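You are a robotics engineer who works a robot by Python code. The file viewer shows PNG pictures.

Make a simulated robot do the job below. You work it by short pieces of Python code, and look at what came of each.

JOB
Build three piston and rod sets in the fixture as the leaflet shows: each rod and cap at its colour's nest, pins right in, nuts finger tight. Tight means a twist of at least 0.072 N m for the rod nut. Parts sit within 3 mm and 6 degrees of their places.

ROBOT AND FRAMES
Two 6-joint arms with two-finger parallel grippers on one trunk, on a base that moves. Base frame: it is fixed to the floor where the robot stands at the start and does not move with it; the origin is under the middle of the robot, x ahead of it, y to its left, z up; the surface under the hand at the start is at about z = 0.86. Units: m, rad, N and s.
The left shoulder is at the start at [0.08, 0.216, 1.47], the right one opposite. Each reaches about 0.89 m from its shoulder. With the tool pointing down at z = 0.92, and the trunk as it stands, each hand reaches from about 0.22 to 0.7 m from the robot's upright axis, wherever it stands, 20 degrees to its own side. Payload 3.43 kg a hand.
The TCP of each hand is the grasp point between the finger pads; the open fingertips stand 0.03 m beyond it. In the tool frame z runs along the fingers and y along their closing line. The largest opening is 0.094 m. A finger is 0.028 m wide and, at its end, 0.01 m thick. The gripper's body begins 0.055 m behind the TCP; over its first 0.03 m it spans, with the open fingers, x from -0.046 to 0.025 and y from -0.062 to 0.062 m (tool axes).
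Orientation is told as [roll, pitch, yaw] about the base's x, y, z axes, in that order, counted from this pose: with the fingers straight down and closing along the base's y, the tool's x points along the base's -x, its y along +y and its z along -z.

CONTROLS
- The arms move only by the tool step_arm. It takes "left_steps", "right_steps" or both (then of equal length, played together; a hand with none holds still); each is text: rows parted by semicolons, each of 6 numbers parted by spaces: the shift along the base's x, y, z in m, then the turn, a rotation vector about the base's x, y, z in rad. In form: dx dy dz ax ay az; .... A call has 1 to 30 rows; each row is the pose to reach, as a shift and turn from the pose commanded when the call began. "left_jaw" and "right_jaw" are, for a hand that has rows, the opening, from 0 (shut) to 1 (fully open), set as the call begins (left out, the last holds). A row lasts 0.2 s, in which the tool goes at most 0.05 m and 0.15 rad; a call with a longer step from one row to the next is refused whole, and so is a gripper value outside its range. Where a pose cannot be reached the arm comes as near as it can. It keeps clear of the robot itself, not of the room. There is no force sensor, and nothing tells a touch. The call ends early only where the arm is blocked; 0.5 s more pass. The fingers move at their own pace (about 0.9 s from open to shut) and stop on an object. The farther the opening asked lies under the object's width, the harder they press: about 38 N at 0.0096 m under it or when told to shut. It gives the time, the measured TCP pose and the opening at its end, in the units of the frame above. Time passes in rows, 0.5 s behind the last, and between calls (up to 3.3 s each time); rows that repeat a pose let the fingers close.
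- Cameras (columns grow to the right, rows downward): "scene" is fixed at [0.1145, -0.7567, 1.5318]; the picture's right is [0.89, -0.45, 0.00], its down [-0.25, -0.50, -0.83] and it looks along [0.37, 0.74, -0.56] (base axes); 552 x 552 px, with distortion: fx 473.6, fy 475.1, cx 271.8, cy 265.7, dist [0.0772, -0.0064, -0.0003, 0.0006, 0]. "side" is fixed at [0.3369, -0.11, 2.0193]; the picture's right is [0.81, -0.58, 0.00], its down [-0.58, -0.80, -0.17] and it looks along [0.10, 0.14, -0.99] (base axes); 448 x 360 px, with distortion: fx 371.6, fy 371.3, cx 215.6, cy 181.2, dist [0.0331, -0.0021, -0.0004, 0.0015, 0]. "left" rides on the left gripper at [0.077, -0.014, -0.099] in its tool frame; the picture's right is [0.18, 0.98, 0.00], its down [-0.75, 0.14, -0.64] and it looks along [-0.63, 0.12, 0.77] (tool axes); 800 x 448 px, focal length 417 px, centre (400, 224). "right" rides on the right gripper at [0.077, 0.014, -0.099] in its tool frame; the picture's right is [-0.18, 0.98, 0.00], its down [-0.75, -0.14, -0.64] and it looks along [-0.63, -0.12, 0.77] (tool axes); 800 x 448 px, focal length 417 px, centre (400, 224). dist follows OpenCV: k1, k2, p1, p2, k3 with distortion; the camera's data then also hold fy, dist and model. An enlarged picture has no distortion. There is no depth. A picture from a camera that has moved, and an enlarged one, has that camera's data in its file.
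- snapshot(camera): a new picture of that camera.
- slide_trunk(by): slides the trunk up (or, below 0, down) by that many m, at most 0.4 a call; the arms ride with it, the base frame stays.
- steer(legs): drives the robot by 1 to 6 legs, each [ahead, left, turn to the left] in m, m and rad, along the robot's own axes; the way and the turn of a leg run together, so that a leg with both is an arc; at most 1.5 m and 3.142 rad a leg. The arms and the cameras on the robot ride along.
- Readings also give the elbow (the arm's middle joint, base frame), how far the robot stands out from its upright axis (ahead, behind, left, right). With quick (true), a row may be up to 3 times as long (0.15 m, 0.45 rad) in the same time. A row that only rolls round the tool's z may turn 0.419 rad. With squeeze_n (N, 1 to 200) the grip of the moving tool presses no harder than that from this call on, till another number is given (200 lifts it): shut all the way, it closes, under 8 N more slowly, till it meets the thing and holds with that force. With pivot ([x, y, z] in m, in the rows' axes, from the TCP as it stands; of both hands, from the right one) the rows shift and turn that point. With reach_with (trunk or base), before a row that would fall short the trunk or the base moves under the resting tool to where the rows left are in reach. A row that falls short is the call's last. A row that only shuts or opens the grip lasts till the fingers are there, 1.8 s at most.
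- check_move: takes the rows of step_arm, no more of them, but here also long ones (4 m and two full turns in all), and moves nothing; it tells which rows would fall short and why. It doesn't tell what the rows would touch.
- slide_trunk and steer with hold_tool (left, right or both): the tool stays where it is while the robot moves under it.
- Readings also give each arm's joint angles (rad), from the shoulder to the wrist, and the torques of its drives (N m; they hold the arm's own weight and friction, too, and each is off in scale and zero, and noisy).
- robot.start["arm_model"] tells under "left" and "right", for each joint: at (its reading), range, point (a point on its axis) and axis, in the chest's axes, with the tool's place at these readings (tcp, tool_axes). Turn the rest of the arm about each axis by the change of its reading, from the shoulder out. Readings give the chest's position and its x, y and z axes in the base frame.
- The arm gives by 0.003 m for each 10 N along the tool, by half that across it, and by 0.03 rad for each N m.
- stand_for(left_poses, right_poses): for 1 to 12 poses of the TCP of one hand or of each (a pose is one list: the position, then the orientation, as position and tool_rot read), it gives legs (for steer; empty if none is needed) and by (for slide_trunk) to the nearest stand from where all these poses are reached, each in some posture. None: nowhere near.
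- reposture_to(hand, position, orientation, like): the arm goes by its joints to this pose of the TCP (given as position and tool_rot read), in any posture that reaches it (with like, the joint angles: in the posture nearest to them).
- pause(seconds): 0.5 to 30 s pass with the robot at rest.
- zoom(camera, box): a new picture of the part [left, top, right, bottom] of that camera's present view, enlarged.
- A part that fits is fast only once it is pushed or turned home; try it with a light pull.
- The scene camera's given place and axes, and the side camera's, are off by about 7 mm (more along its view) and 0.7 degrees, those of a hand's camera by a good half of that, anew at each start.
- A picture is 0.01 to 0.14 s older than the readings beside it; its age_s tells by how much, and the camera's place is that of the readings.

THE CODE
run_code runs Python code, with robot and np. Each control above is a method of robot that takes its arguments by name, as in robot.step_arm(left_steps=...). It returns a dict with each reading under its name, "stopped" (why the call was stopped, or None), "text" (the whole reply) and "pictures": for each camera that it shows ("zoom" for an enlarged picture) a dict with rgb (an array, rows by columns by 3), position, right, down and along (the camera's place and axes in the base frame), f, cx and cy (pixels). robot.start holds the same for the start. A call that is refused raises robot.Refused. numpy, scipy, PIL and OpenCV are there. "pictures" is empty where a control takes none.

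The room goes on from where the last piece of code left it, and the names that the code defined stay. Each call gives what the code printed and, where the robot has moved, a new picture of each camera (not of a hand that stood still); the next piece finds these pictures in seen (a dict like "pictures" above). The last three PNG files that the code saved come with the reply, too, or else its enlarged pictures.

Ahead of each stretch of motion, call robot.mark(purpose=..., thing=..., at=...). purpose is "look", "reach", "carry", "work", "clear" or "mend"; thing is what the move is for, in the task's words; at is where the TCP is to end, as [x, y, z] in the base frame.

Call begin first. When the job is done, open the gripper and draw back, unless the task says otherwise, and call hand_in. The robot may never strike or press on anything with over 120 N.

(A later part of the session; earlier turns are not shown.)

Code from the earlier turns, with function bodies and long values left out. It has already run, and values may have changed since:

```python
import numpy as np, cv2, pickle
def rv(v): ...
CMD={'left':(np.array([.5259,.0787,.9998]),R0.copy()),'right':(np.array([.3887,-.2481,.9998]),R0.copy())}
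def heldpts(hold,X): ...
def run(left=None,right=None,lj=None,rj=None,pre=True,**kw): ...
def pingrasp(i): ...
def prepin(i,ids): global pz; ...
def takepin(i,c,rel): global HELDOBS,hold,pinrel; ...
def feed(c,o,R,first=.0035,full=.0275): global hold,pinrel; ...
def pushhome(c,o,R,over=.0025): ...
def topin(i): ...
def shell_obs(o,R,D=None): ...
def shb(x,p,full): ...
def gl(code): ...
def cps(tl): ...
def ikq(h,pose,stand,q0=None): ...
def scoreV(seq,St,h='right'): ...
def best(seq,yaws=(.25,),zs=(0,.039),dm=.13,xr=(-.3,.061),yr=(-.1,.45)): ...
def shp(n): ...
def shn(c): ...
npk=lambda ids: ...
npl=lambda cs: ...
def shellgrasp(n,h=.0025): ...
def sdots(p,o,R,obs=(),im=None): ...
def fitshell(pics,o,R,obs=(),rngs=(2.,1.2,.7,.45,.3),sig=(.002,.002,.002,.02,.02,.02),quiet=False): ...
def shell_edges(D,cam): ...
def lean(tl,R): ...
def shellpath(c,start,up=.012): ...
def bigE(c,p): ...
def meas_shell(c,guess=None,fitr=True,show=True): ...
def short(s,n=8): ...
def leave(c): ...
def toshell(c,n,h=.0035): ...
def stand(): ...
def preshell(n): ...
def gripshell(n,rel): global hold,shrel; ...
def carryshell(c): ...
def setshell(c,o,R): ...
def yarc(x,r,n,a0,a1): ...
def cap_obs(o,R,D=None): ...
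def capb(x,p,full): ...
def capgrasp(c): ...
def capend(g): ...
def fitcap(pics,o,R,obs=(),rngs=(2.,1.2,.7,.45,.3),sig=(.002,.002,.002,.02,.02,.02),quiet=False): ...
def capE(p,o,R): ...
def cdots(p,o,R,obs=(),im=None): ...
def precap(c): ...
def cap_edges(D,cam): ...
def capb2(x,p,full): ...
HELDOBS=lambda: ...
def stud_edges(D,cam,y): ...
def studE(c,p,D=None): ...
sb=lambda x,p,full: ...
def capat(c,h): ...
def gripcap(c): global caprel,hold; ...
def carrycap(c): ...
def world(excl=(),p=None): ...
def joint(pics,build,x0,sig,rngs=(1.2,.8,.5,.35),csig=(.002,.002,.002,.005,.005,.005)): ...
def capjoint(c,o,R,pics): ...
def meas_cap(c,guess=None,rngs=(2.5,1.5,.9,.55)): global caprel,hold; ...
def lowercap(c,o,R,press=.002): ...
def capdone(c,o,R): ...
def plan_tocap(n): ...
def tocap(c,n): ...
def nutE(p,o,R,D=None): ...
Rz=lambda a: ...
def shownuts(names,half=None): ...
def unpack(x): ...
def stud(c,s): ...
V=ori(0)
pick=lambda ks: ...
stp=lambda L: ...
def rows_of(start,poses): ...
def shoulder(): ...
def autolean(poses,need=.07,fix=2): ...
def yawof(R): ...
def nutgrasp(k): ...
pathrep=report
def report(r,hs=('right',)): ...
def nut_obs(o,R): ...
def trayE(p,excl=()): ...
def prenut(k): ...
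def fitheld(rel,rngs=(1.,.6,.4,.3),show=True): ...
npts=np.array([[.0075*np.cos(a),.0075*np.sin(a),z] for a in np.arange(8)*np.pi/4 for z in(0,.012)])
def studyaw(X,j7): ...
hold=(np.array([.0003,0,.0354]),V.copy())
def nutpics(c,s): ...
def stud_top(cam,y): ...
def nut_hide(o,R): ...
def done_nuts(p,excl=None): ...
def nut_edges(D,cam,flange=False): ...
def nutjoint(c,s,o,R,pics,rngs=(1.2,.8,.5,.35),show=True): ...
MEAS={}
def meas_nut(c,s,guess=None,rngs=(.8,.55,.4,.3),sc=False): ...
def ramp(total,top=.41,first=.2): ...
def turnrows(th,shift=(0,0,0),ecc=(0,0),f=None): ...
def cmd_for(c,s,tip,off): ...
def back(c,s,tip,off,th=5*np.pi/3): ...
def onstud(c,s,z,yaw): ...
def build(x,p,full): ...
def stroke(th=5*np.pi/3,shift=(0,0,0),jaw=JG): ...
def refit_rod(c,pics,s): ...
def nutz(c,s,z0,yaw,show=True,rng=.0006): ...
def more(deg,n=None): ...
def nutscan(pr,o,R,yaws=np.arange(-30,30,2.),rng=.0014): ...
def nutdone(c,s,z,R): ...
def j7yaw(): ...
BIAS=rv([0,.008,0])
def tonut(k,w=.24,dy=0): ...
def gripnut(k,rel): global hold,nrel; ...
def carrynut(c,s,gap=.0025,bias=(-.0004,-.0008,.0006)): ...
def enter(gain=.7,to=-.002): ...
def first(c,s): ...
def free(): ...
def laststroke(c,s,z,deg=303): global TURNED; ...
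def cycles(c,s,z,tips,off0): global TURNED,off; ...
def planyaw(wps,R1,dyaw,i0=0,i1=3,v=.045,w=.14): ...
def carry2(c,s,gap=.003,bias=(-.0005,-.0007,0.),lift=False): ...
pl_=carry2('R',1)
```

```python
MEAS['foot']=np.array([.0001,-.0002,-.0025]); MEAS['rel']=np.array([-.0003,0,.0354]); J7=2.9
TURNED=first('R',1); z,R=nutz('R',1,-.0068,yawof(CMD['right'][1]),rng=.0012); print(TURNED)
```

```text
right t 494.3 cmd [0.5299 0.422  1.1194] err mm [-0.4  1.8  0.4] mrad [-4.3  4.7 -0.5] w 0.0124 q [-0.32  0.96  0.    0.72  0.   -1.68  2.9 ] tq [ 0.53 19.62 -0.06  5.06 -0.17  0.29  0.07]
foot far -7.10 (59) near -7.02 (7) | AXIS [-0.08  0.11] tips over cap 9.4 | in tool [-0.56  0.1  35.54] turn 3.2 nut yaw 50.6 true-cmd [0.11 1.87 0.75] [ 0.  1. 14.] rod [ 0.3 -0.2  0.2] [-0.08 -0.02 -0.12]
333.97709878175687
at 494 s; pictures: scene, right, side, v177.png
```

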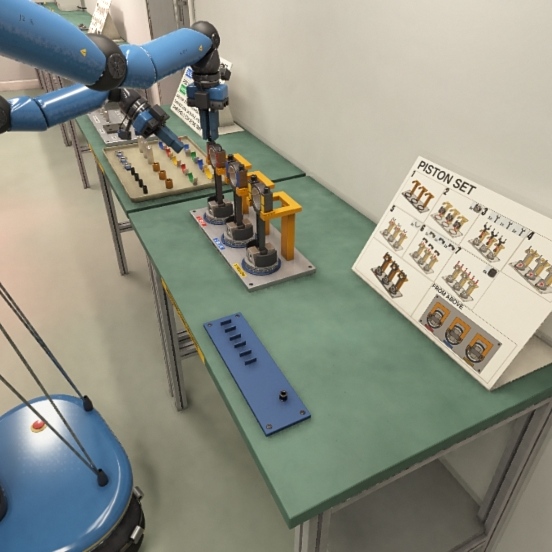

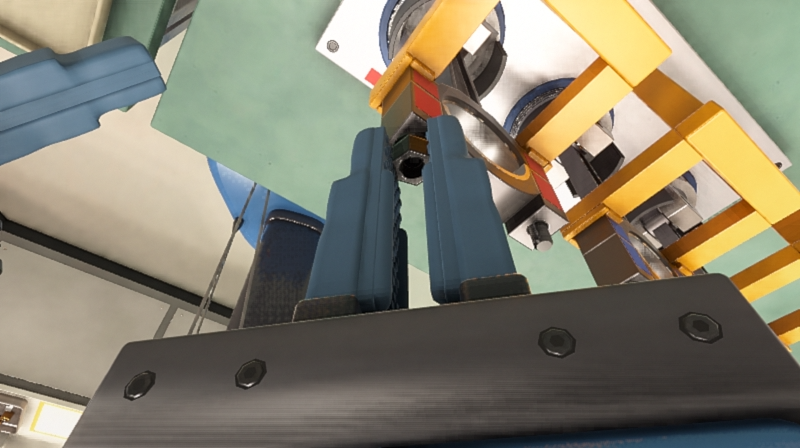

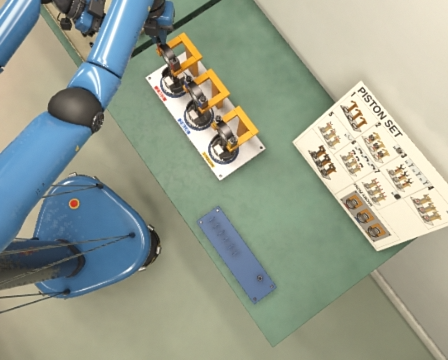

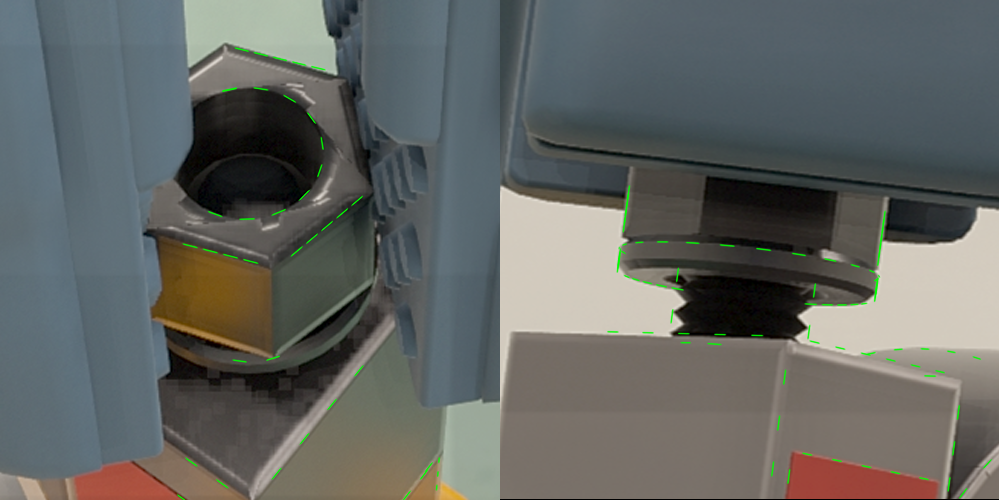

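```python
z=cycles('R',1,-.00705,(.0077,.0071,.0071,.0068),(.0004,.0017,-.0001)); print(TURNED,z)
```

```text
right t 497.9 cmd [0.5298 0.4221 1.1185] err mm [2.1 1.5 0.1] mrad [ 0.6 13.2  4.5] w 0.0205 q [-0.32  0.96  0.    0.7   0.01 -1.67 -2.35] tq [ 0.15 21.1  -0.02  5.79 -0.04 -0.02  0.1 ]
foot far -7.07 (60) near -7.03 (11) | AXIS [1.22 0.07] tips over cap 7.3 | in tool [-1.61  0.59 33.41] turn -0.2 nut yaw 46.6 true-cmd [ 1.79  1.66 -0.49] [1. 7. 4.] rod [ 0.3 -0.3  0.2] [-0.08 -0.05 -0.09]
right t 502.1 cmd [0.5298 0.4221 1.1176] err mm [ 1.2  1.6 -0.6] mrad [-5.1  8.2 -1.5] w 0.0125 q [-0.32  0.96  0.    0.71 -0.   -1.67  2.9 ] tq [ 1.05 22.46 -0.07  5.35 -0.39 -0.25  0.07]
right t 506.0 cmd [0.5293 0.422  1.118 ] err mm [ 0.3  0.9 -0.2] mrad [3.6 8.3 6.5] w 0.0203 q [-0.32  0.95  0.    0.72  0.   -1.68 -2.34] tq [ 0.52 21.09 -0.01  5.74  0.07  0.    0.11]
foot far -7.88 (60) near -7.86 (12) | AXIS [0.19 0.53] tips over cap 6.7 | in tool [-0.47  0.8  33.61] turn 0.7 nut yaw 47.6 true-cmd [ 0.92  2.13 -0.62] [1. 1. 6.] rod [ 0.3 -0.3  0.2] [-0.13 -0.12 -0.12]
right t 509.9 cmd [0.5293 0.422  1.1171] err mm [0.3 1.3 0.6] mrad [-1.5  4.8  0.5] w 0.0122 q [-0.32  0.95  0.    0.72  0.   -1.68  2.9 ] tq [ 1.4  20.37 -0.07  4.81 -0.38 -0.16  0.05]
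right t 513.7 cmd [0.5292 0.4219 1.1181] err mm [ 0.3  0.9 -0.1] mrad [ 4.  10.3  3.5] w 0.0207 q [-0.32  0.96  0.    0.72  0.01 -1.68 -2.34] tq [ 0.12 21.61 -0.08  5.4   0.    0.12  0.09]
foot far -8.67 (60) near -8.64 (16) | AXIS [-0.25 -0.56] tips over cap 7.2 | in tool [-0.29 -0.29 34.84] turn -0.7 nut yaw 46.1 true-cmd [ 0.62  1.54 -0.3 ] [2. 3. 4.] rod [0.2 0.  0.2] [-0.17 -0.12 -0.12]
right t 517.9 cmd [0.5292 0.4219 1.1172] err mm [ 1.6  2.3 -1.8] mrad [-4.4  7.5 -0.5] w 0.0121 q [-0.32  0.96  0.    0.71  0.   -1.67  2.9 ] tq [ 1.4  21.84 -0.04  6.09 -0.34 -0.13  0.02]
right t 522.0 cmd [0.5293 0.4224 1.1177] err mm [ 1.6  1.7 -0.4] mrad [3.3 7.4 5.5] w 0.0204 q [-0.32  0.96  0.    0.72  0.   -1.68 -2.34] tq [ 0.2  21.8  -0.01  5.53  0.06  0.12  0.05]
foot far -9.50 (60) near -9.50 (17) | AXIS [ 0.83 -0.24] tips over cap 7.3 | in tool [-1.23  0.21 35.8 ] turn -0.1 nut yaw 46.6 true-cmd [1.56 1.4  0.19] [ 1. -1.  1.] rod [0.3 0.  0.2] [-0.15 -0.13 -0.12]
right t 526.5 cmd [0.5293 0.4224 1.1169] err mm [ 0.3  0.8 -0.1] mrad [-1.6  7.6 -0.5] w 0.0125 q [-0.32  0.96  0.    0.71  0.   -1.67  2.9 ] tq [ 1.11 20.56 -0.04  4.72 -0.18 -0.23  0.01]
1533.977098781757 -0.010382
at 527 s; pictures: scene, right, side, v178.png
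```

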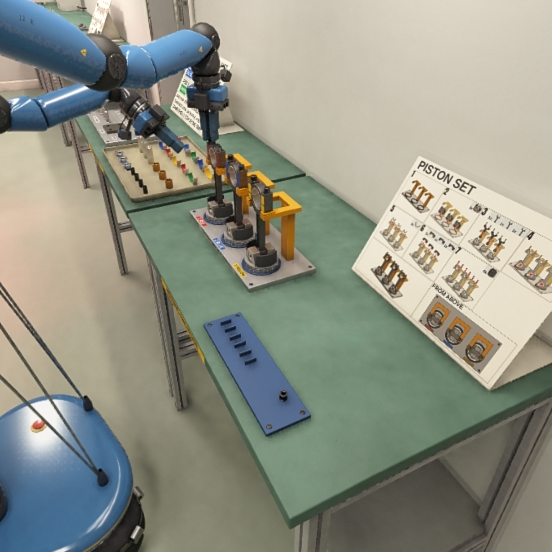

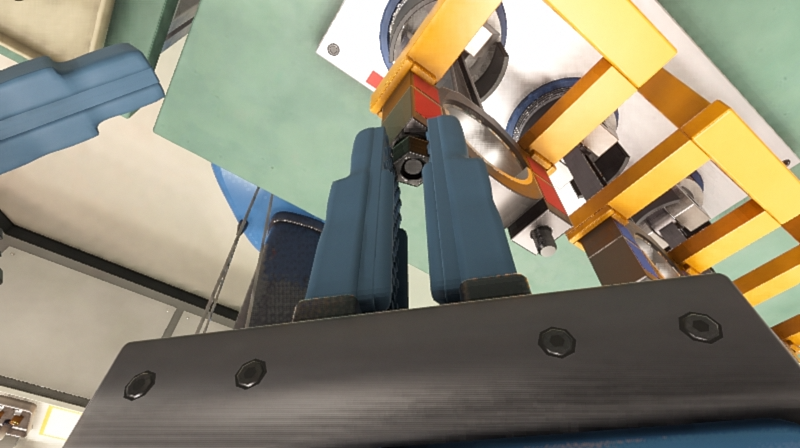

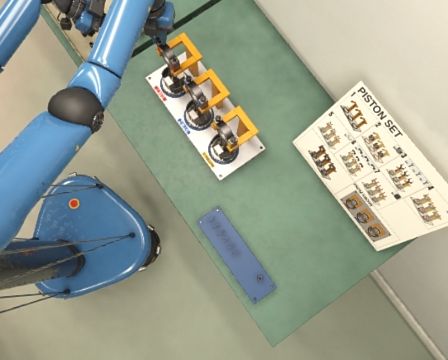

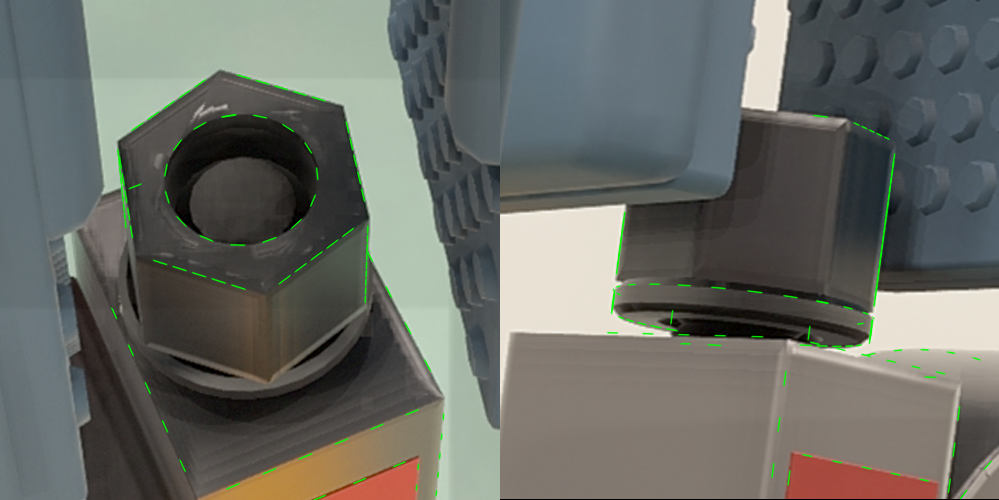

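```python
z,R=laststroke('R',1,z,deg=303)
```

```text
right t 530.4 cmd [0.5291 0.4224 1.1177] err mm [ 0.9  0.5 -0.7] mrad [2.4 7.6 1.5] w 0.0209 q [-0.32  0.96  0.    0.72  0.   -1.67 -2.34] tq [ 0.74 21.73 -0.05  5.74  0.07  0.1   0.06]
foot far -10.18 (41) near -10.33 (13) | AXIS [0.82 0.05] tips over cap 7.1 | in tool [-1.12  0.44 36.43] turn 1.5 nut yaw 48.2 true-cmd [1.65 1.68 0.03] [ 1. -1.  0.] rod [0.1 0.1 0.2] [-0.15 -0.13 -0.23]
right t 534.9 cmd [0.5291 0.4224 1.1169] err mm [ 0.6  1.1 -0.6] mrad [-3.4  7.   3.8] w 0.0123 q [-0.32  0.96  0.    0.7   0.   -1.67  2.95] tq [ 1.28 20.15 -0.03  5.19 -0.14 -0.12  0.35]
q7 2.948 tq7 0.35 w 0.0123
foot far -11.05 (0) near -11.10 (2) | AXIS [0.42 0.6 ] tips over cap 5.9 | in tool [-1.07  0.02 35.98] turn 2.5 nut yaw 47.3 true-cmd [ 1.65  2.51 -0.44] [-3.  3.  9.] rod [-0.   0.2  0.1] [-0.14 -0.06 -0.81]
at 535 s; pictures: scene, side, v179.png
```

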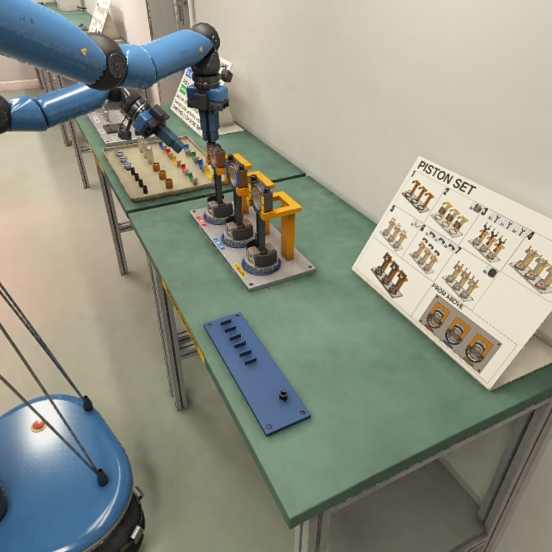

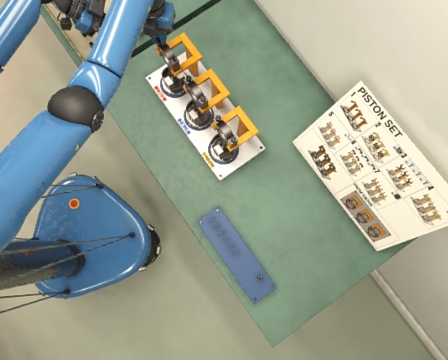

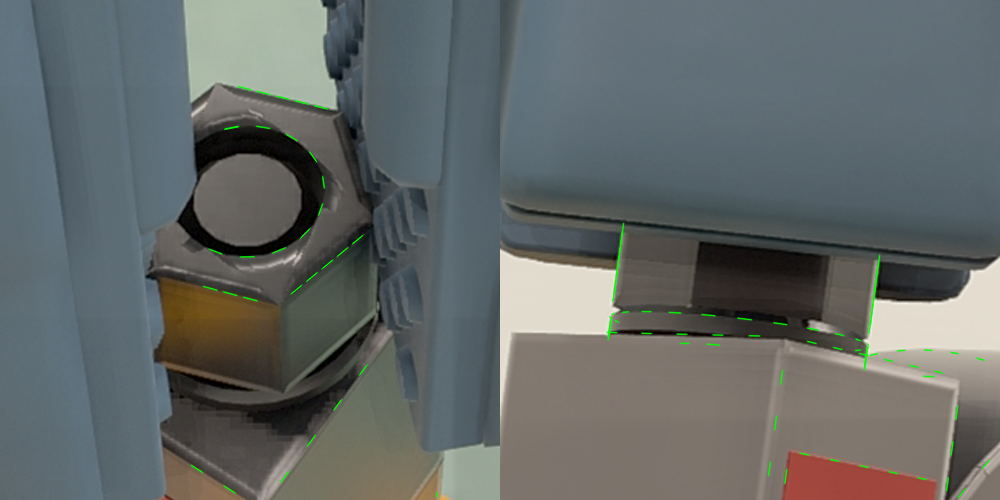

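```python
nutdone('R',1,-.0111,R)
CMD['right']=(CMD['right'][0]+[.0008,.001,0],CMD['right'][1])
t,Rt=CMD['right']; g=nutgrasp('n5'); R1=BIAS@g[1]; gp=g[0]+[0,0,.0007]
wp=[(t+[0,0,.019],.013),(t+[-.035,-.02,.019],.03),([.465,t[1]-.11,1.11],),([.437,.045,1.066],),([gp[0]+.008,gp[1]+.045,.965],),(gp+[0,.002,.03],.025),(gp,.012)]
pl_,Ls=planyaw(wp,R1,yawof(R1)-j7yaw(),i0=2,i1=3,w=.142); pl_=[(t,Rt)]+pl_; pathrep(pl_,.024,lim=.03); print(Ls.round(2),len(pl_))
robot.mark(purpose='reach',thing='rod nut',at=gp.tolist())
```

```text
25 rows; ik err 0.0000 margin 0.05 maxdq 0.25 q [ 0.97  0.56  0.    0.77 -0.01 -1.34 -0.66] | finger-capAR 1.4@1, finger-nut5 4.0@24, finger-setR1 4.0@2, finger-tray 5.8@25, finger-capR 6.1@1, finger-studLR 7.8@2, finger-table 13.1@25, finger-studRR 17.5@6, finger-capB 25.3@8, finger-capAB 29.5@8
[0.13 0.14 0.16 0.18 0.12 0.09 0.08 0.08 0.07 0.07 0.08 0.08 0.09 0.1  0.12 0.14 0.19 0.25 0.32 0.29 0.24 0.2  0.17 0.15 0.14]
max step 0.0451 0.142
every row is in reach
[0.   0.01 0.03 0.08 0.12 0.15 0.16 0.16 0.16 0.16 0.15 0.13 0.11 0.07 0.03 0.01 0.   0.   0.   0.   0.   0.   0.   0.  ] 25
at 535 s; pictures: scene, side
```

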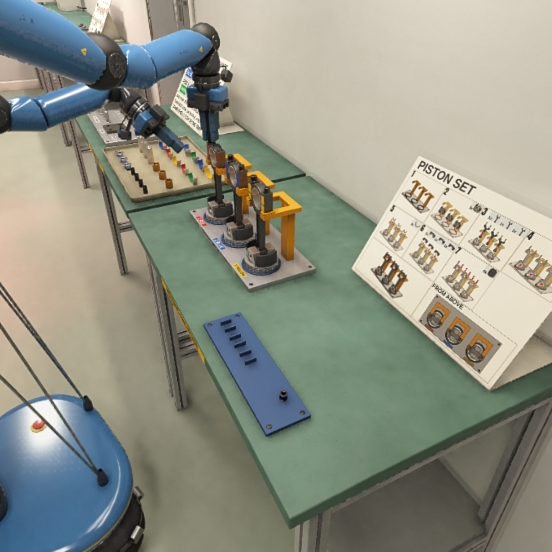

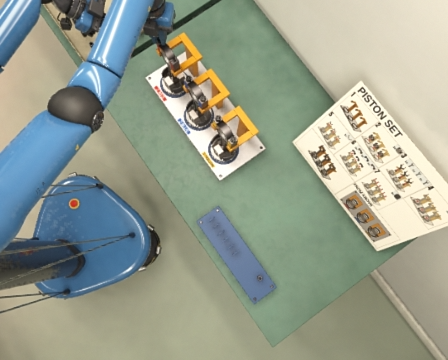

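```python
run(right=pl_,rj=.255); nrel=prenut('n5')
```

```text
right t 540.7 cmd [ 0.3881 -0.2633  0.9029] err mm [-0.6  1.4 -0.7] mrad [-4.9 -5.7 -1.6] w 0.0246 q [ 0.96  0.55  0.    0.78 -0.   -1.34 -0.66] tq [ 0.3  15.96 -0.08  5.26 -0.03 -0.06  0.08]
nut moved [-0.02  0.02] in tool [-0.13 -0.36 33.58] turn [ 0.27 -0.28 -1.11] true-cmd [ 0.04  0.53 -2.63] [-4.4 -2.9 -2. ]
at 541 s; pictures: scene, right, side, v180.png
```

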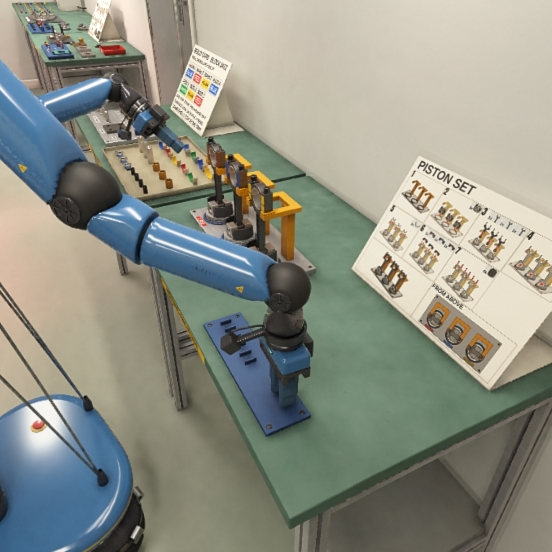

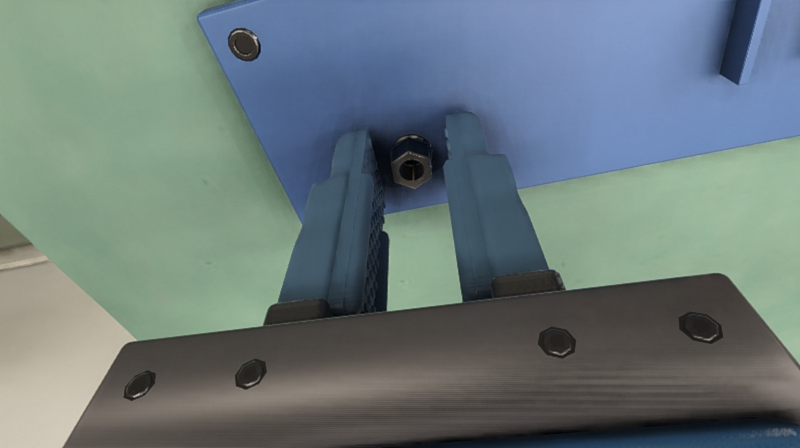

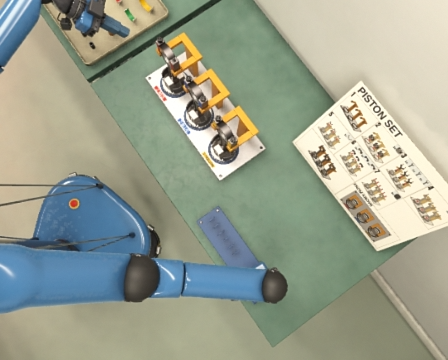

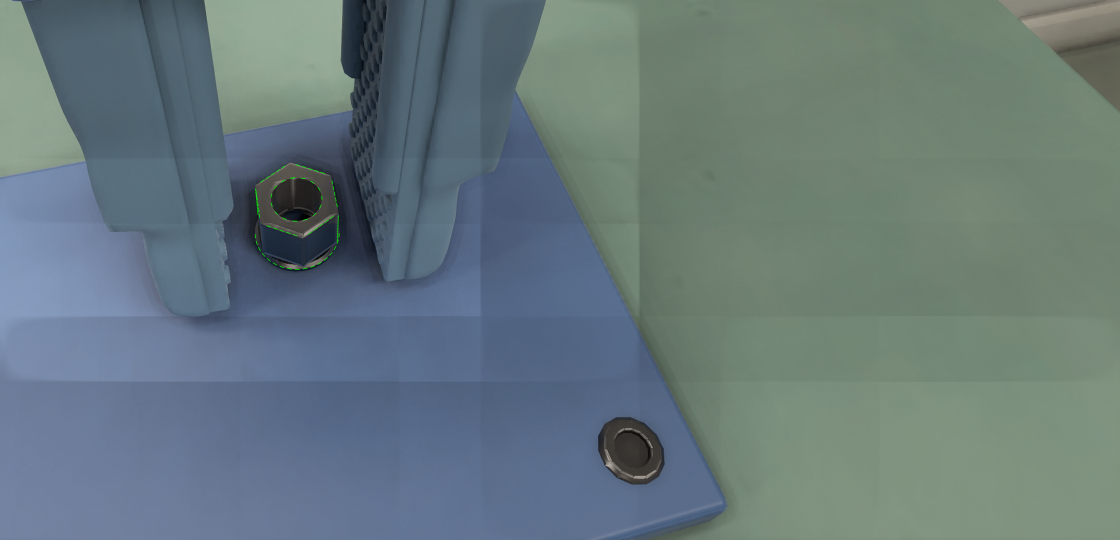

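```python
nrel=(np.array([-.0006,0,.0344]),nrel[1])
gripnut('n5',nrel); pl_=carry2('R',-1,gap=.0035,bias=(-.0002,-.0009,.0003),lift=True)
```

```text
right t 541.7 cmd [ 0.3881 -0.2633  0.9029] err mm [-0.5  1.5 -1.2] mrad [-4.9 -5.7 -1.6] w 0.0123 q [ 0.96  0.56  0.    0.78 -0.01 -1.33 -0.66] tq [ 0.35 16.37  0.02  5.16 -0.04  0.03  0.06]
held nut in tool [-0.31 -0.02 34.4 ]
29 rows; ik err 0.0000 margin 0.07 maxdq 0.13 q [-0.22  0.8   0.    1.06 -0.   -1.86 -2.93] | held-tray 3.4@1, held-studRR 4.6@29, finger-tray 7.7@1, finger-studRR 8.7@29, held-table 10.7@1, held-capAR 13.6@29, finger-setB1 14.5@24, finger-capAR 14.5@29, held-capR 15.0@29, finger-table 15.0@1, finger-studLB 17.9@24, finger-capR 19.3@29, finger-capB 20.0@24, finger-capAB 22.1@23, held-capB 22.5@23, held-setB1 25.1@23, held-studLB 28.7@23
[0.16 0.19 0.24 0.29 0.33 0.28 0.23 0.18 0.14 0.12 0.11 0.1  0.09 0.09 0.08 0.08 0.08 0.08 0.07 0.07 0.08 0.08 0.08 0.09 0.09 0.1  0.11 0.12 0.13]
max step 0.0312 0.146
every row is in reach
[0.   0.   0.   0.   0.   0.   0.   0.   0.01 0.02 0.06 0.09 0.12 0.14 0.15 0.16 0.17 0.18 0.18 0.18 0.18 0.17 0.16 0.13 0.1  0.06 0.02 0.   0.  ] 29
at 542 s; pictures: scene, right, side, v181.png
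```

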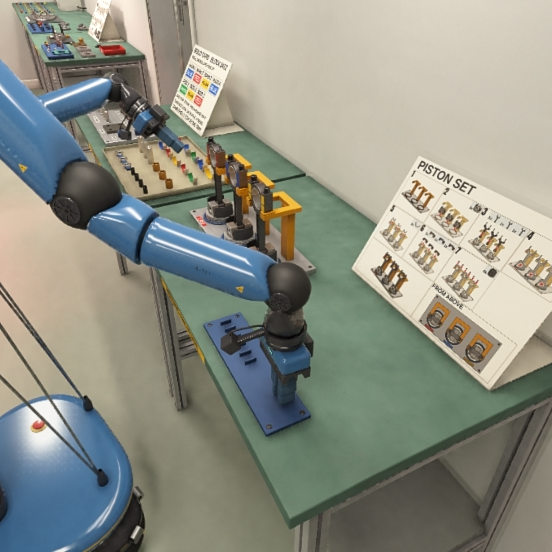

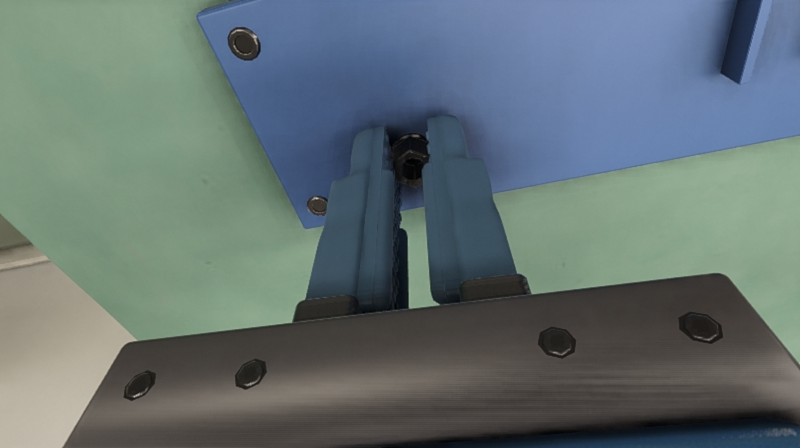

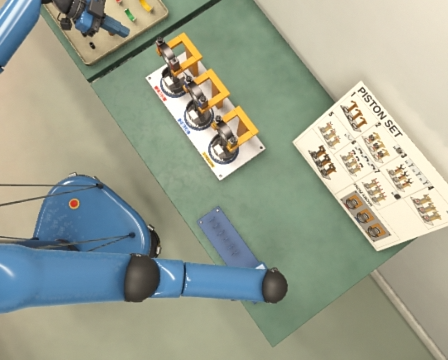

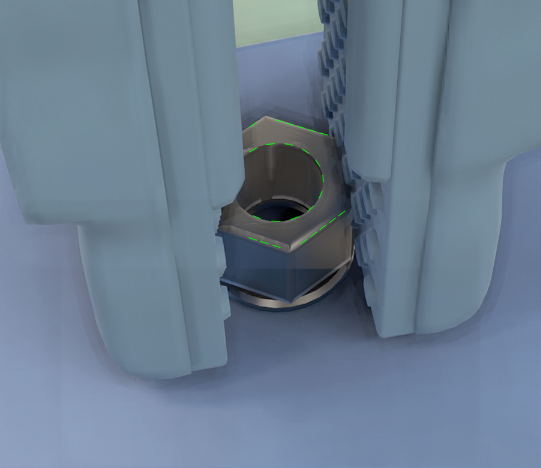

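```python
run(right=pl_)
o,R=meas_nut('R',-1,rngs=(.8,.55,.4,.3))
```

```text
right t 547.8 cmd [0.5293 0.3553 1.1299] err mm [-0.   1.5 -0.7] mrad [-0.4  7.1  4. ] w 0.0123 q [-0.23  0.81  0.    1.04  0.   -1.85 -2.93] tq [ 0.26 19.73 -0.06  5.85 -0.05  0.09  0.1 ]
NUT foot-tip [-0.05  1.02  2.81] | AXIS-tip [0.21 1.15 1.88] tilt [ 0.15 -0.01] | in tool [-0.29  0.05 34.58] turn 1.1
   rod [0.  0.2 0.1] [ 0.03  0.02 -0.86] true-cmd [ 0.39  1.86 -0.92] [0.8 4.9 1.2]
at 548 s; pictures: scene, right, side, v182.png
```

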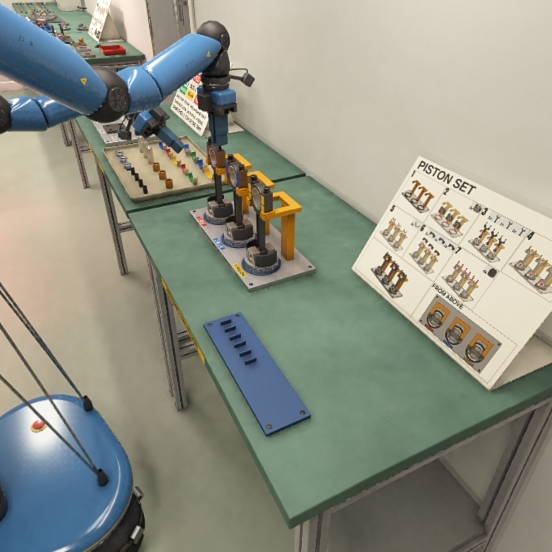

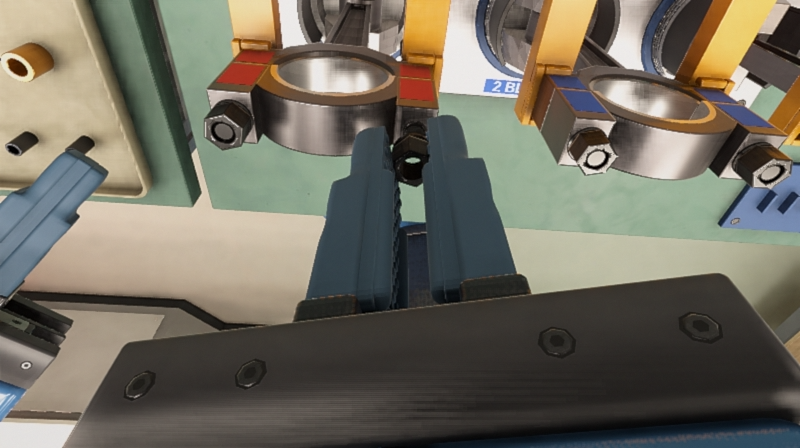

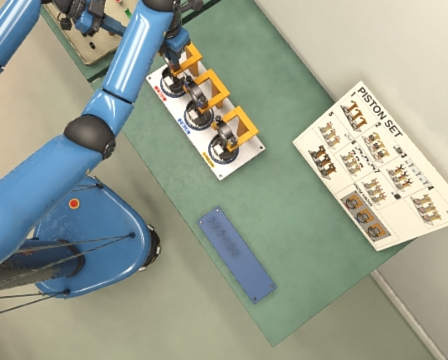

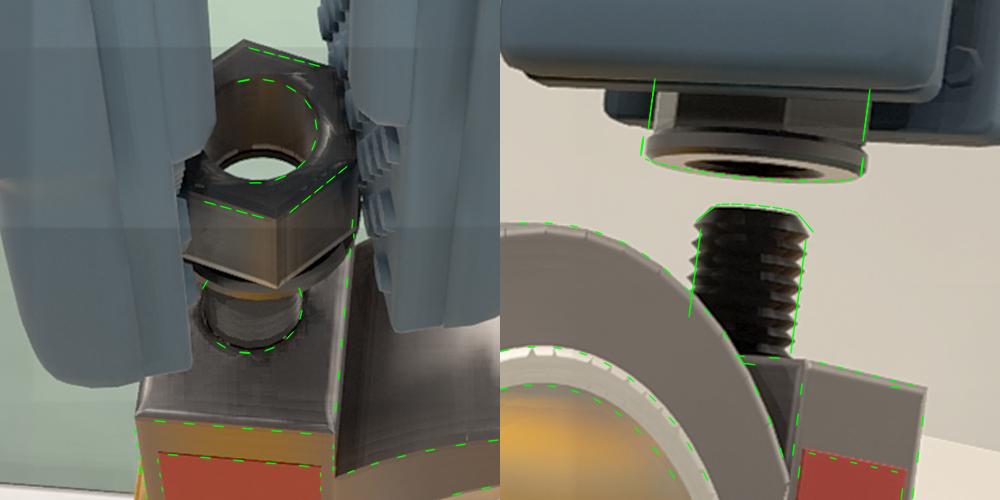

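```python
MEAS['foot']=np.array([-.0002,.00095,.0028])
enter(gain=.7,to=-.0028); o,R=meas_nut('R',-1,rngs=(.6,.45,.35))
```

```text
right t 549.0 cmd [0.5294 0.3546 1.1243] err mm [ 0.3  1.7 -0.4] mrad [0.6 7.3 2. ] w 0.0123 q [-0.22  0.8   0.    1.03  0.   -1.84 -2.93] tq [ 1.16 20.15 -0.05  5.58 -0.18  0.07  0.05]
NUT foot-tip [ 0.44 -0.17 -2.55] | AXIS-tip [ 0.61 -0.1  -3.73] tilt [ 0.03 -0.05] | in tool [-0.18  0.02 34.32] turn 0.2
   rod [-0.   0.4  0.1] [-0.02  0.01 -0.82] true-cmd [ 0.52  1.42 -0.92] [0.5 2.8 0.4]
at 549 s; pictures: scene, right, side, v183.png
```

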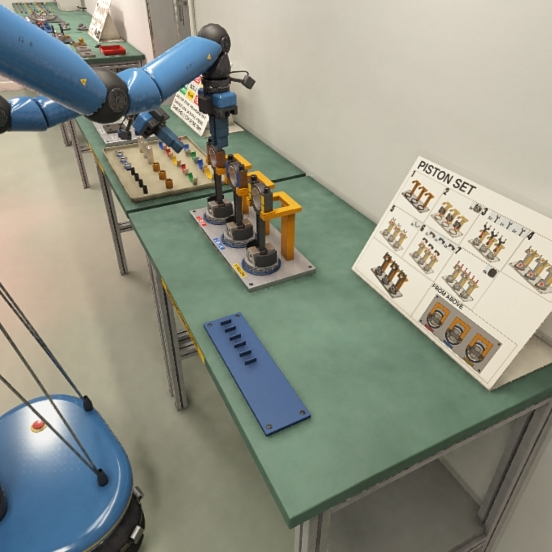

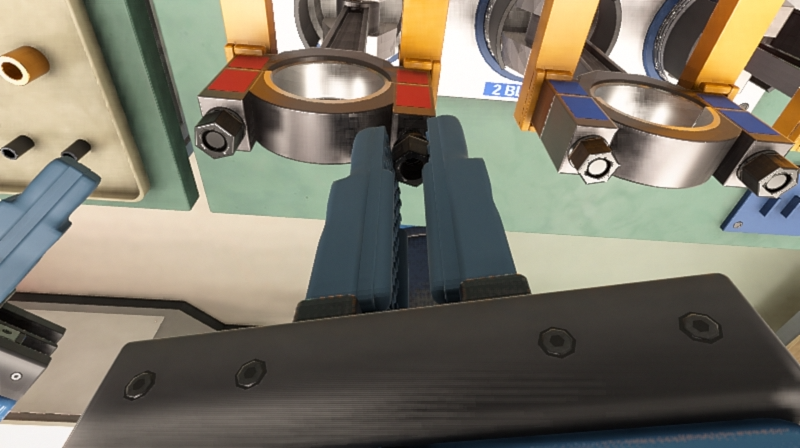

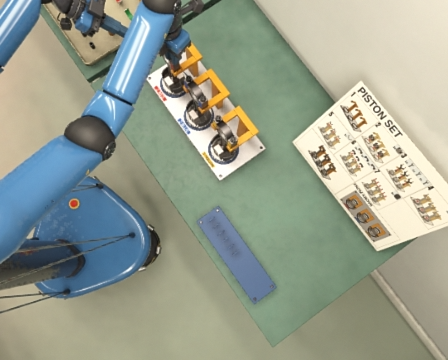

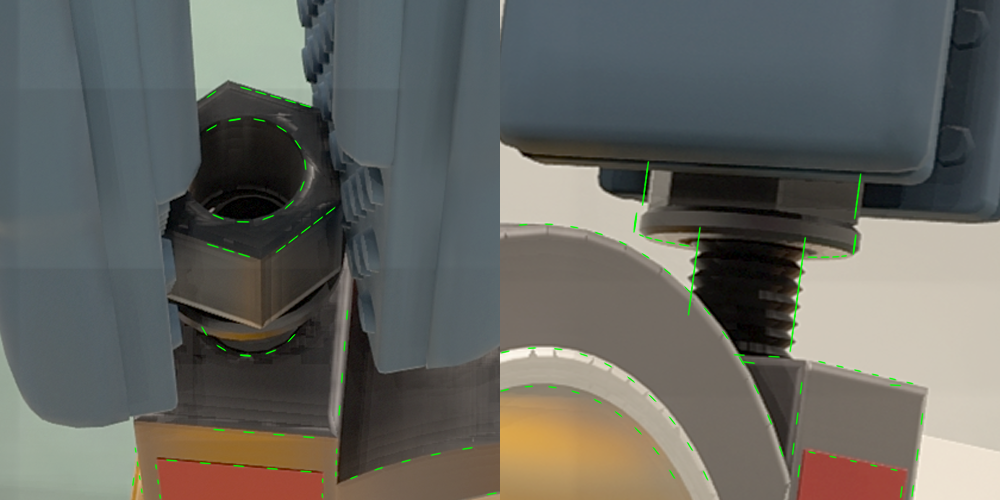

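```python
MEAS['foot']=np.array([.0001,-.0002,-.0026]); MEAS['rel']=np.array([-.00035,0,.0344]); J7=2.9
TURNED=first('R',-1); z,R=nutz('R',-1,-.0069,yawof(CMD['right'][1]),rng=.0012); print(TURNED)
```

```text
right t 553.2 cmd [0.5293 0.3549 1.1191] err mm [-0.3  1.3 -0.1] mrad [-4.1  3.7 -1.1] w 0.0123 q [-0.22  0.8   0.    1.03 -0.   -1.83  2.9 ] tq [ 0.22 18.96 -0.02  5.38  0.15  0.02  0.07]
foot far -7.15 (42) near -7.15 (5) | AXIS [0.   0.24] tips over cap 8.7 | in tool [-0.68 -0.04 34.89] turn 2.5 nut yaw 44.9 true-cmd [-0.44  1.53  0.35] [-3. -2. 18.] rod [-0.4  0.2  0.1] [-0.08 -0.1  -0.56]
334.2635776793222
at 553 s; pictures: scene, right, side, v184.png
```

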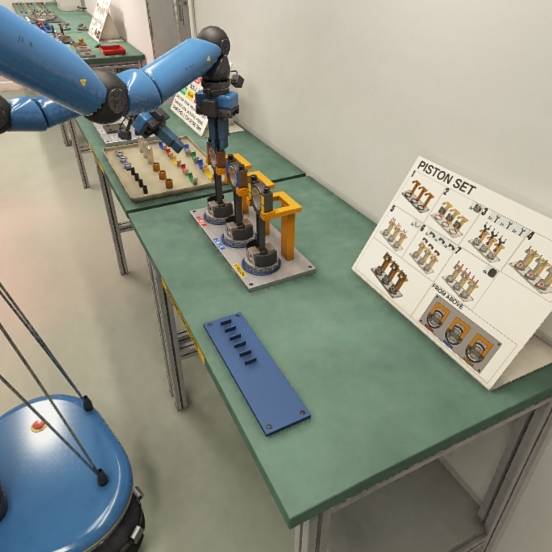

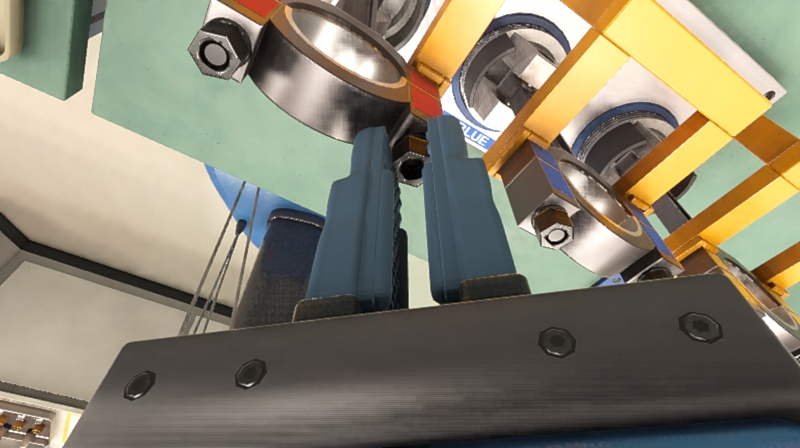

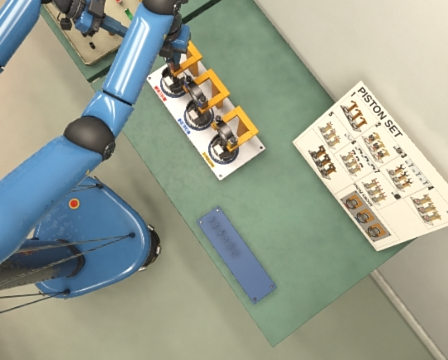

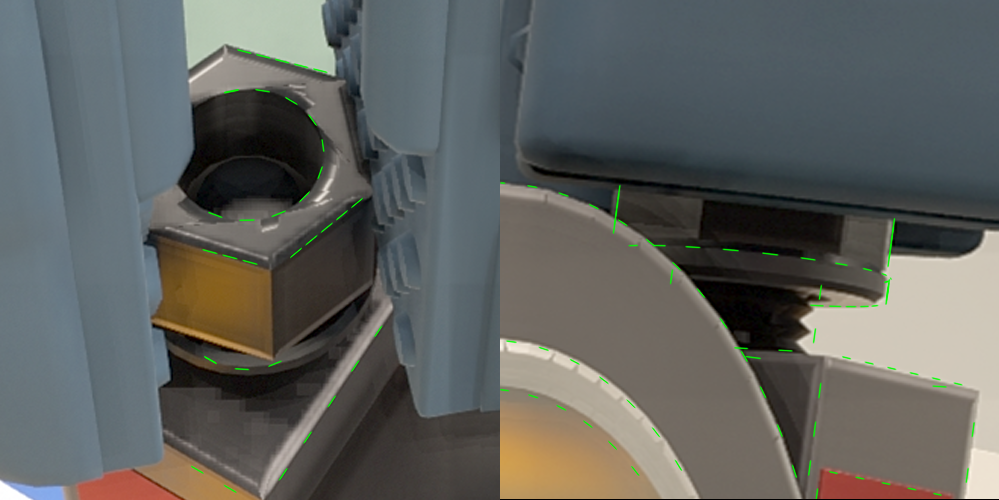

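```python
z=cycles('R',-1,-.00705,(.0077,.0071,.0071,.0068),(.0001,.0013,-.0006)); print(TURNED,z)
```

```text
right t 556.8 cmd [0.5289 0.3548 1.119 ] err mm [-0.3  0.2 -0.9] mrad [2.3 8.6 5.9] w 0.0205 q [-0.22  0.8   0.    1.02  0.01 -1.83 -2.34] tq [ 0.51 20.2  -0.06  5.51 -0.06  0.03  0.05]
foot far -7.25 (39) near -7.20 (12) | AXIS [ 0.2  -0.44] tips over cap 7.7 | in tool [-0.85 -0.39 33.92] turn 0.1 nut yaw 41.0 true-cmd [ 0.45  0.65 -0.55] [ -1.   3. -10.] rod [-0.1 -0.1  0.2] [-0.19 -0.19 -0.69]
right t 561.0 cmd [0.5289 0.3548 1.1182] err mm [ 1.   1.3 -0.2] mrad [-3.1  8.6  0.8] w 0.0126 q [-0.22  0.8   0.    1.02 -0.   -1.83  2.9 ] tq [ 0.27 19.91 -0.05  5.21 -0.05  0.19  0.  ]
right t 564.6 cmd [0.5289 0.3548 1.1185] err mm [ 0.4 -0.1  1.3] mrad [ 1.4 12.1  4.9] w 0.0205 q [-0.22  0.8   0.    1.02  0.   -1.83 -2.34] tq [ 0.64 19.43 -0.06  5.74  0.    0.    0.11]
foot far -8.08 (44) near -8.06 (14) | AXIS [-0.1 -0.1] tips over cap 7.7 | in tool [-0.43 -0.12 34.81] turn 0.8 nut yaw 42.1 true-cmd [0.13 1.05 0.06] [-2.  3. -5.] rod [-0.1 -0.1  0.1] [-0.23 -0.24 -0.76]
right t 568.5 cmd [0.5289 0.3548 1.1176] err mm [ 0.3  0.9 -0.3] mrad [-3.1  7.2 -5.1] w 0.0122 q [-0.22  0.8   0.    1.02  0.   -1.83  2.91] tq [ 1.05 18.98 -0.07  5.04 -0.16 -0.07  0.08]
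right t 572.4 cmd [0.5289 0.3548 1.1183] err mm [-0.4 -2.2  0.3] mrad [5.7 3.2 3.9] w 0.0207 q [-0.22  0.79  0.    1.03  0.   -1.83 -2.34] tq [ 0.08 19.57 -0.01  5.31 -0.02  0.14  0.08]
foot far -8.94 (47) near -8.89 (13) | AXIS [-0.08 -0.8 ] tips over cap 7.4 | in tool [-0.7  -0.83 35.3 ] turn 0.3 nut yaw 42.1 true-cmd [-0.12  0.14 -0.11] [ 1. -3.  3.] rod [-0.2 -0.2  0.2] [-0.24 -0.25 -0.75]
right t 576.2 cmd [0.5289 0.3548 1.1175] err mm [-0.2 -0.1 -0.8] mrad [-3.1  8.6 -0.2] w 0.0124 q [-0.22  0.8   0.    1.02  0.   -1.83  2.9 ] tq [ 0.26 19.7  -0.06  5.02  0.15  0.02  0.07]
right t 580.0 cmd [0.5289 0.355  1.1179] err mm [ 0.4 -0.5 -0.4] mrad [1.6 3.6 4.9] w 0.0208 q [-0.22  0.79  0.    1.04  0.   -1.83 -2.34] tq [ 0.26 20.09 -0.05  5.27 -0.02  0.12  0.1 ]
foot far -9.72 (53) near -9.70 (14) | AXIS [-0.6  -0.26] tips over cap 7.3 | in tool [ 0.01 -0.43 35.98] turn 1.1 nut yaw 42.5 true-cmd [-0.71  0.41  0.11] [-1. -4. -2.] rod [-0.3 -0.3  0.1] [-0.22 -0.23 -0.7 ]
right t 584.0 cmd [0.5289 0.355  1.1171] err mm [-0.8 -0.8 -0.2] mrad [-5.  10.9  2.8] w 0.0128 q [-0.22  0.8   0.    1.02  0.   -1.83  2.9 ] tq [ 0.58 21.56 -0.1   5.81 -0.09  0.21  0.  ]
1534.2635776793222 -0.010382
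at 584 s; pictures: scene, side, v185.png
```

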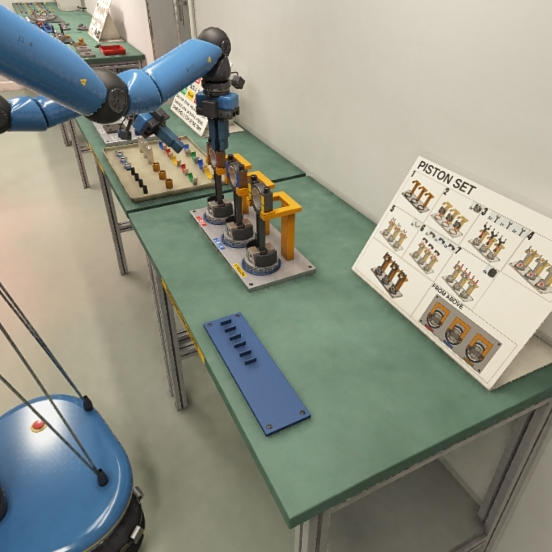

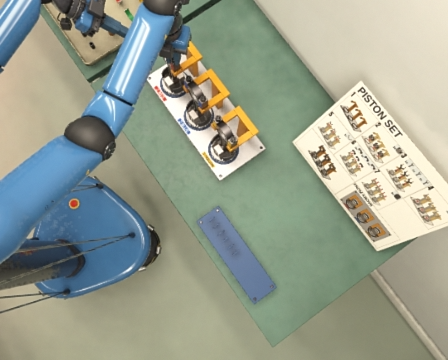

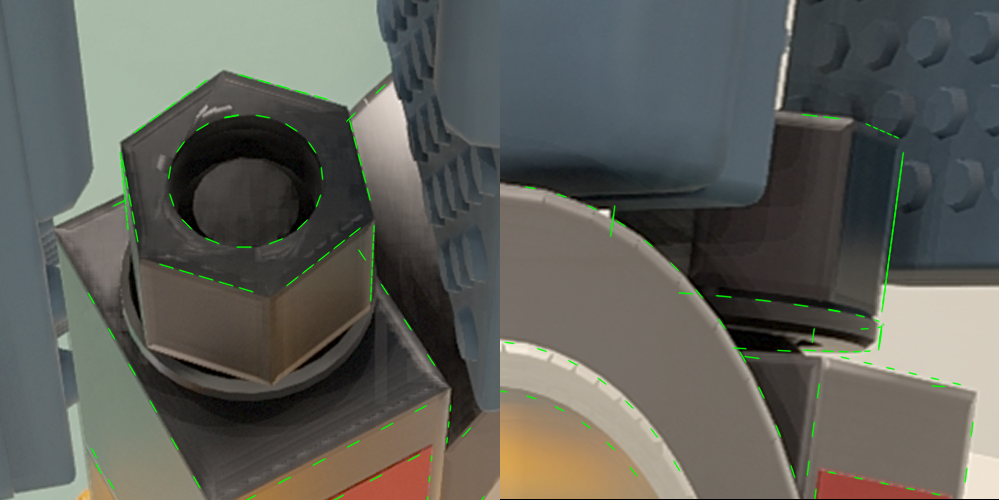

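```python
z,R=laststroke('R',-1,z,deg=303)
```

```text
right t 587.9 cmd [0.5291 0.355  1.1179] err mm [ 0.8 -0.7  0. ] mrad [8.9 6.3 3.9] w 0.0205 q [-0.22  0.79  0.    1.03  0.01 -1.83 -2.34] tq [ 0.41 19.94 -0.06  5.59  0.09  0.    0.05]
foot far -10.18 (44) near -10.53 (10) | AXIS [0.1  0.66] tips over cap 7.5 | in tool [-0.34  0.67 37.07] turn 0.5 nut yaw 42.0 true-cmd [0.06 1.32 0.45] [-1.  1.  0.] rod [-0.2 -0.3  0.1] [-0.22 -0.25 -0.64]
right t 592.3 cmd [0.5291 0.355  1.1171] err mm [ 0.2  0.2 -0.6] mrad [-1.8 10.8  6.2] w 0.0123 q [-0.22  0.8   0.    1.01  0.   -1.83  2.95] tq [ 0.72 19.71 -0.02  5.03  0.04  0.17  0.36]
q7 2.948 tq7 0.36 w 0.0123
foot far -11.05 (0) near -10.80 (5) | AXIS [0.25 0.46] tips over cap 7.0 | in tool [-0.63  0.04 36.77] turn 4.7 nut yaw 44.0 true-cmd [0.21 1.29 0.59] [ 1.  5. 14.] rod [-0.4  0.   0.2] [-0.02 -0.06 -0.62]
at 592 s; pictures: scene, side, v186.png
```

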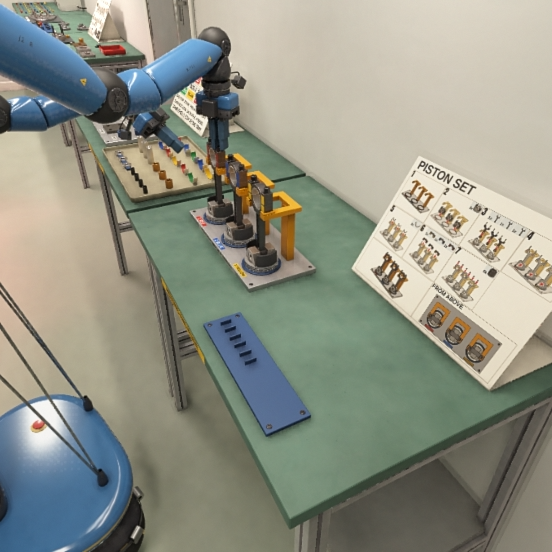

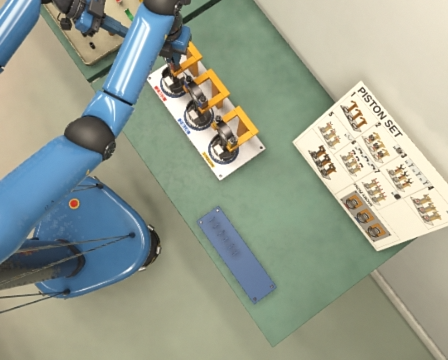

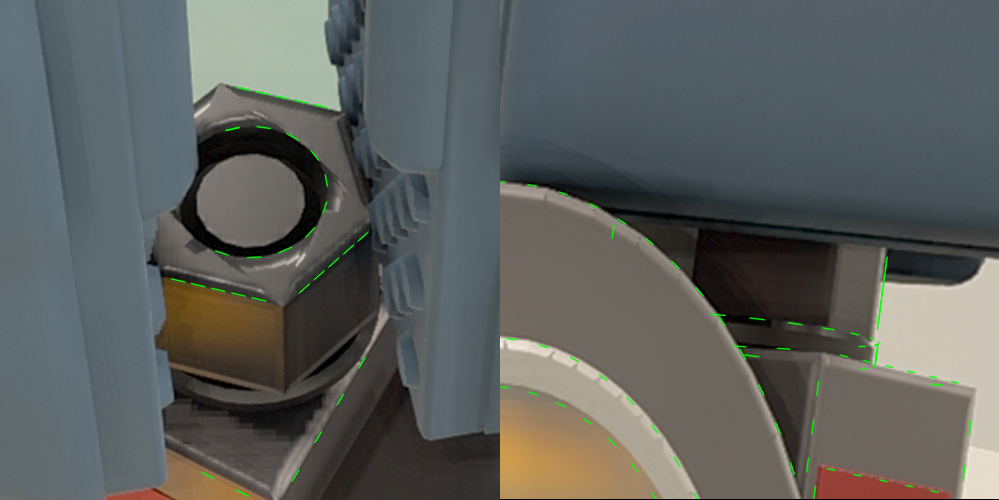

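```python
nutdone('R',-1,-.0111,R)
t,Rt=CMD['right']
pl_,Ls=planyaw([(t+[0,0,.019],.013),(t+[-.03,-.003,.02],.03),(t+[-.075,-.012,.01],)],Rz(.4)@Rt,.4,i0=2,i1=0,w=.12); 
pl_,Ls=autolean([(p_,Rz(yawof(R_)-yawof(Rt))@Rt) for p_,R_ in pl_],fix=-len(pl_)); pl_=[(t,Rt)]+pl_; pathrep(pl_,.024,lim=.02); print(Ls.round(2))
for q in pl_: print(q[0].round(4),round(yawof(q[1]),2))
```

```text
8 rows; ik err 0.0000 margin 0.05 maxdq 0.16 q [-0.27  0.47  0.    1.63 -0.   -1.91  2.6 ] | finger-capAR 1.6@1, finger-setR-1 3.5@2, finger-capR 6.4@1, finger-studRR 7.9@2
[0.16 0.15 0.14 0.12 0.1  0.08 0.07 0.07]
max step 0.0228 0.124
every row is in reach
[0.01 0.03 0.08 0.14 0.17 0.18 0.18]
[0.5291 0.355  1.1171] -2.48
[0.5291 0.355  1.12  ] -2.48
[0.5278 0.3548 1.1275] -2.48
[0.5167 0.3537 1.1344] -2.43
[0.496  0.3508 1.135 ] -2.33
[0.4738 0.3469 1.1314] -2.21
[0.4594 0.344  1.1282] -2.12
[0.4541 0.343  1.1271] -2.07
at 592 s; pictures: scene, side
```

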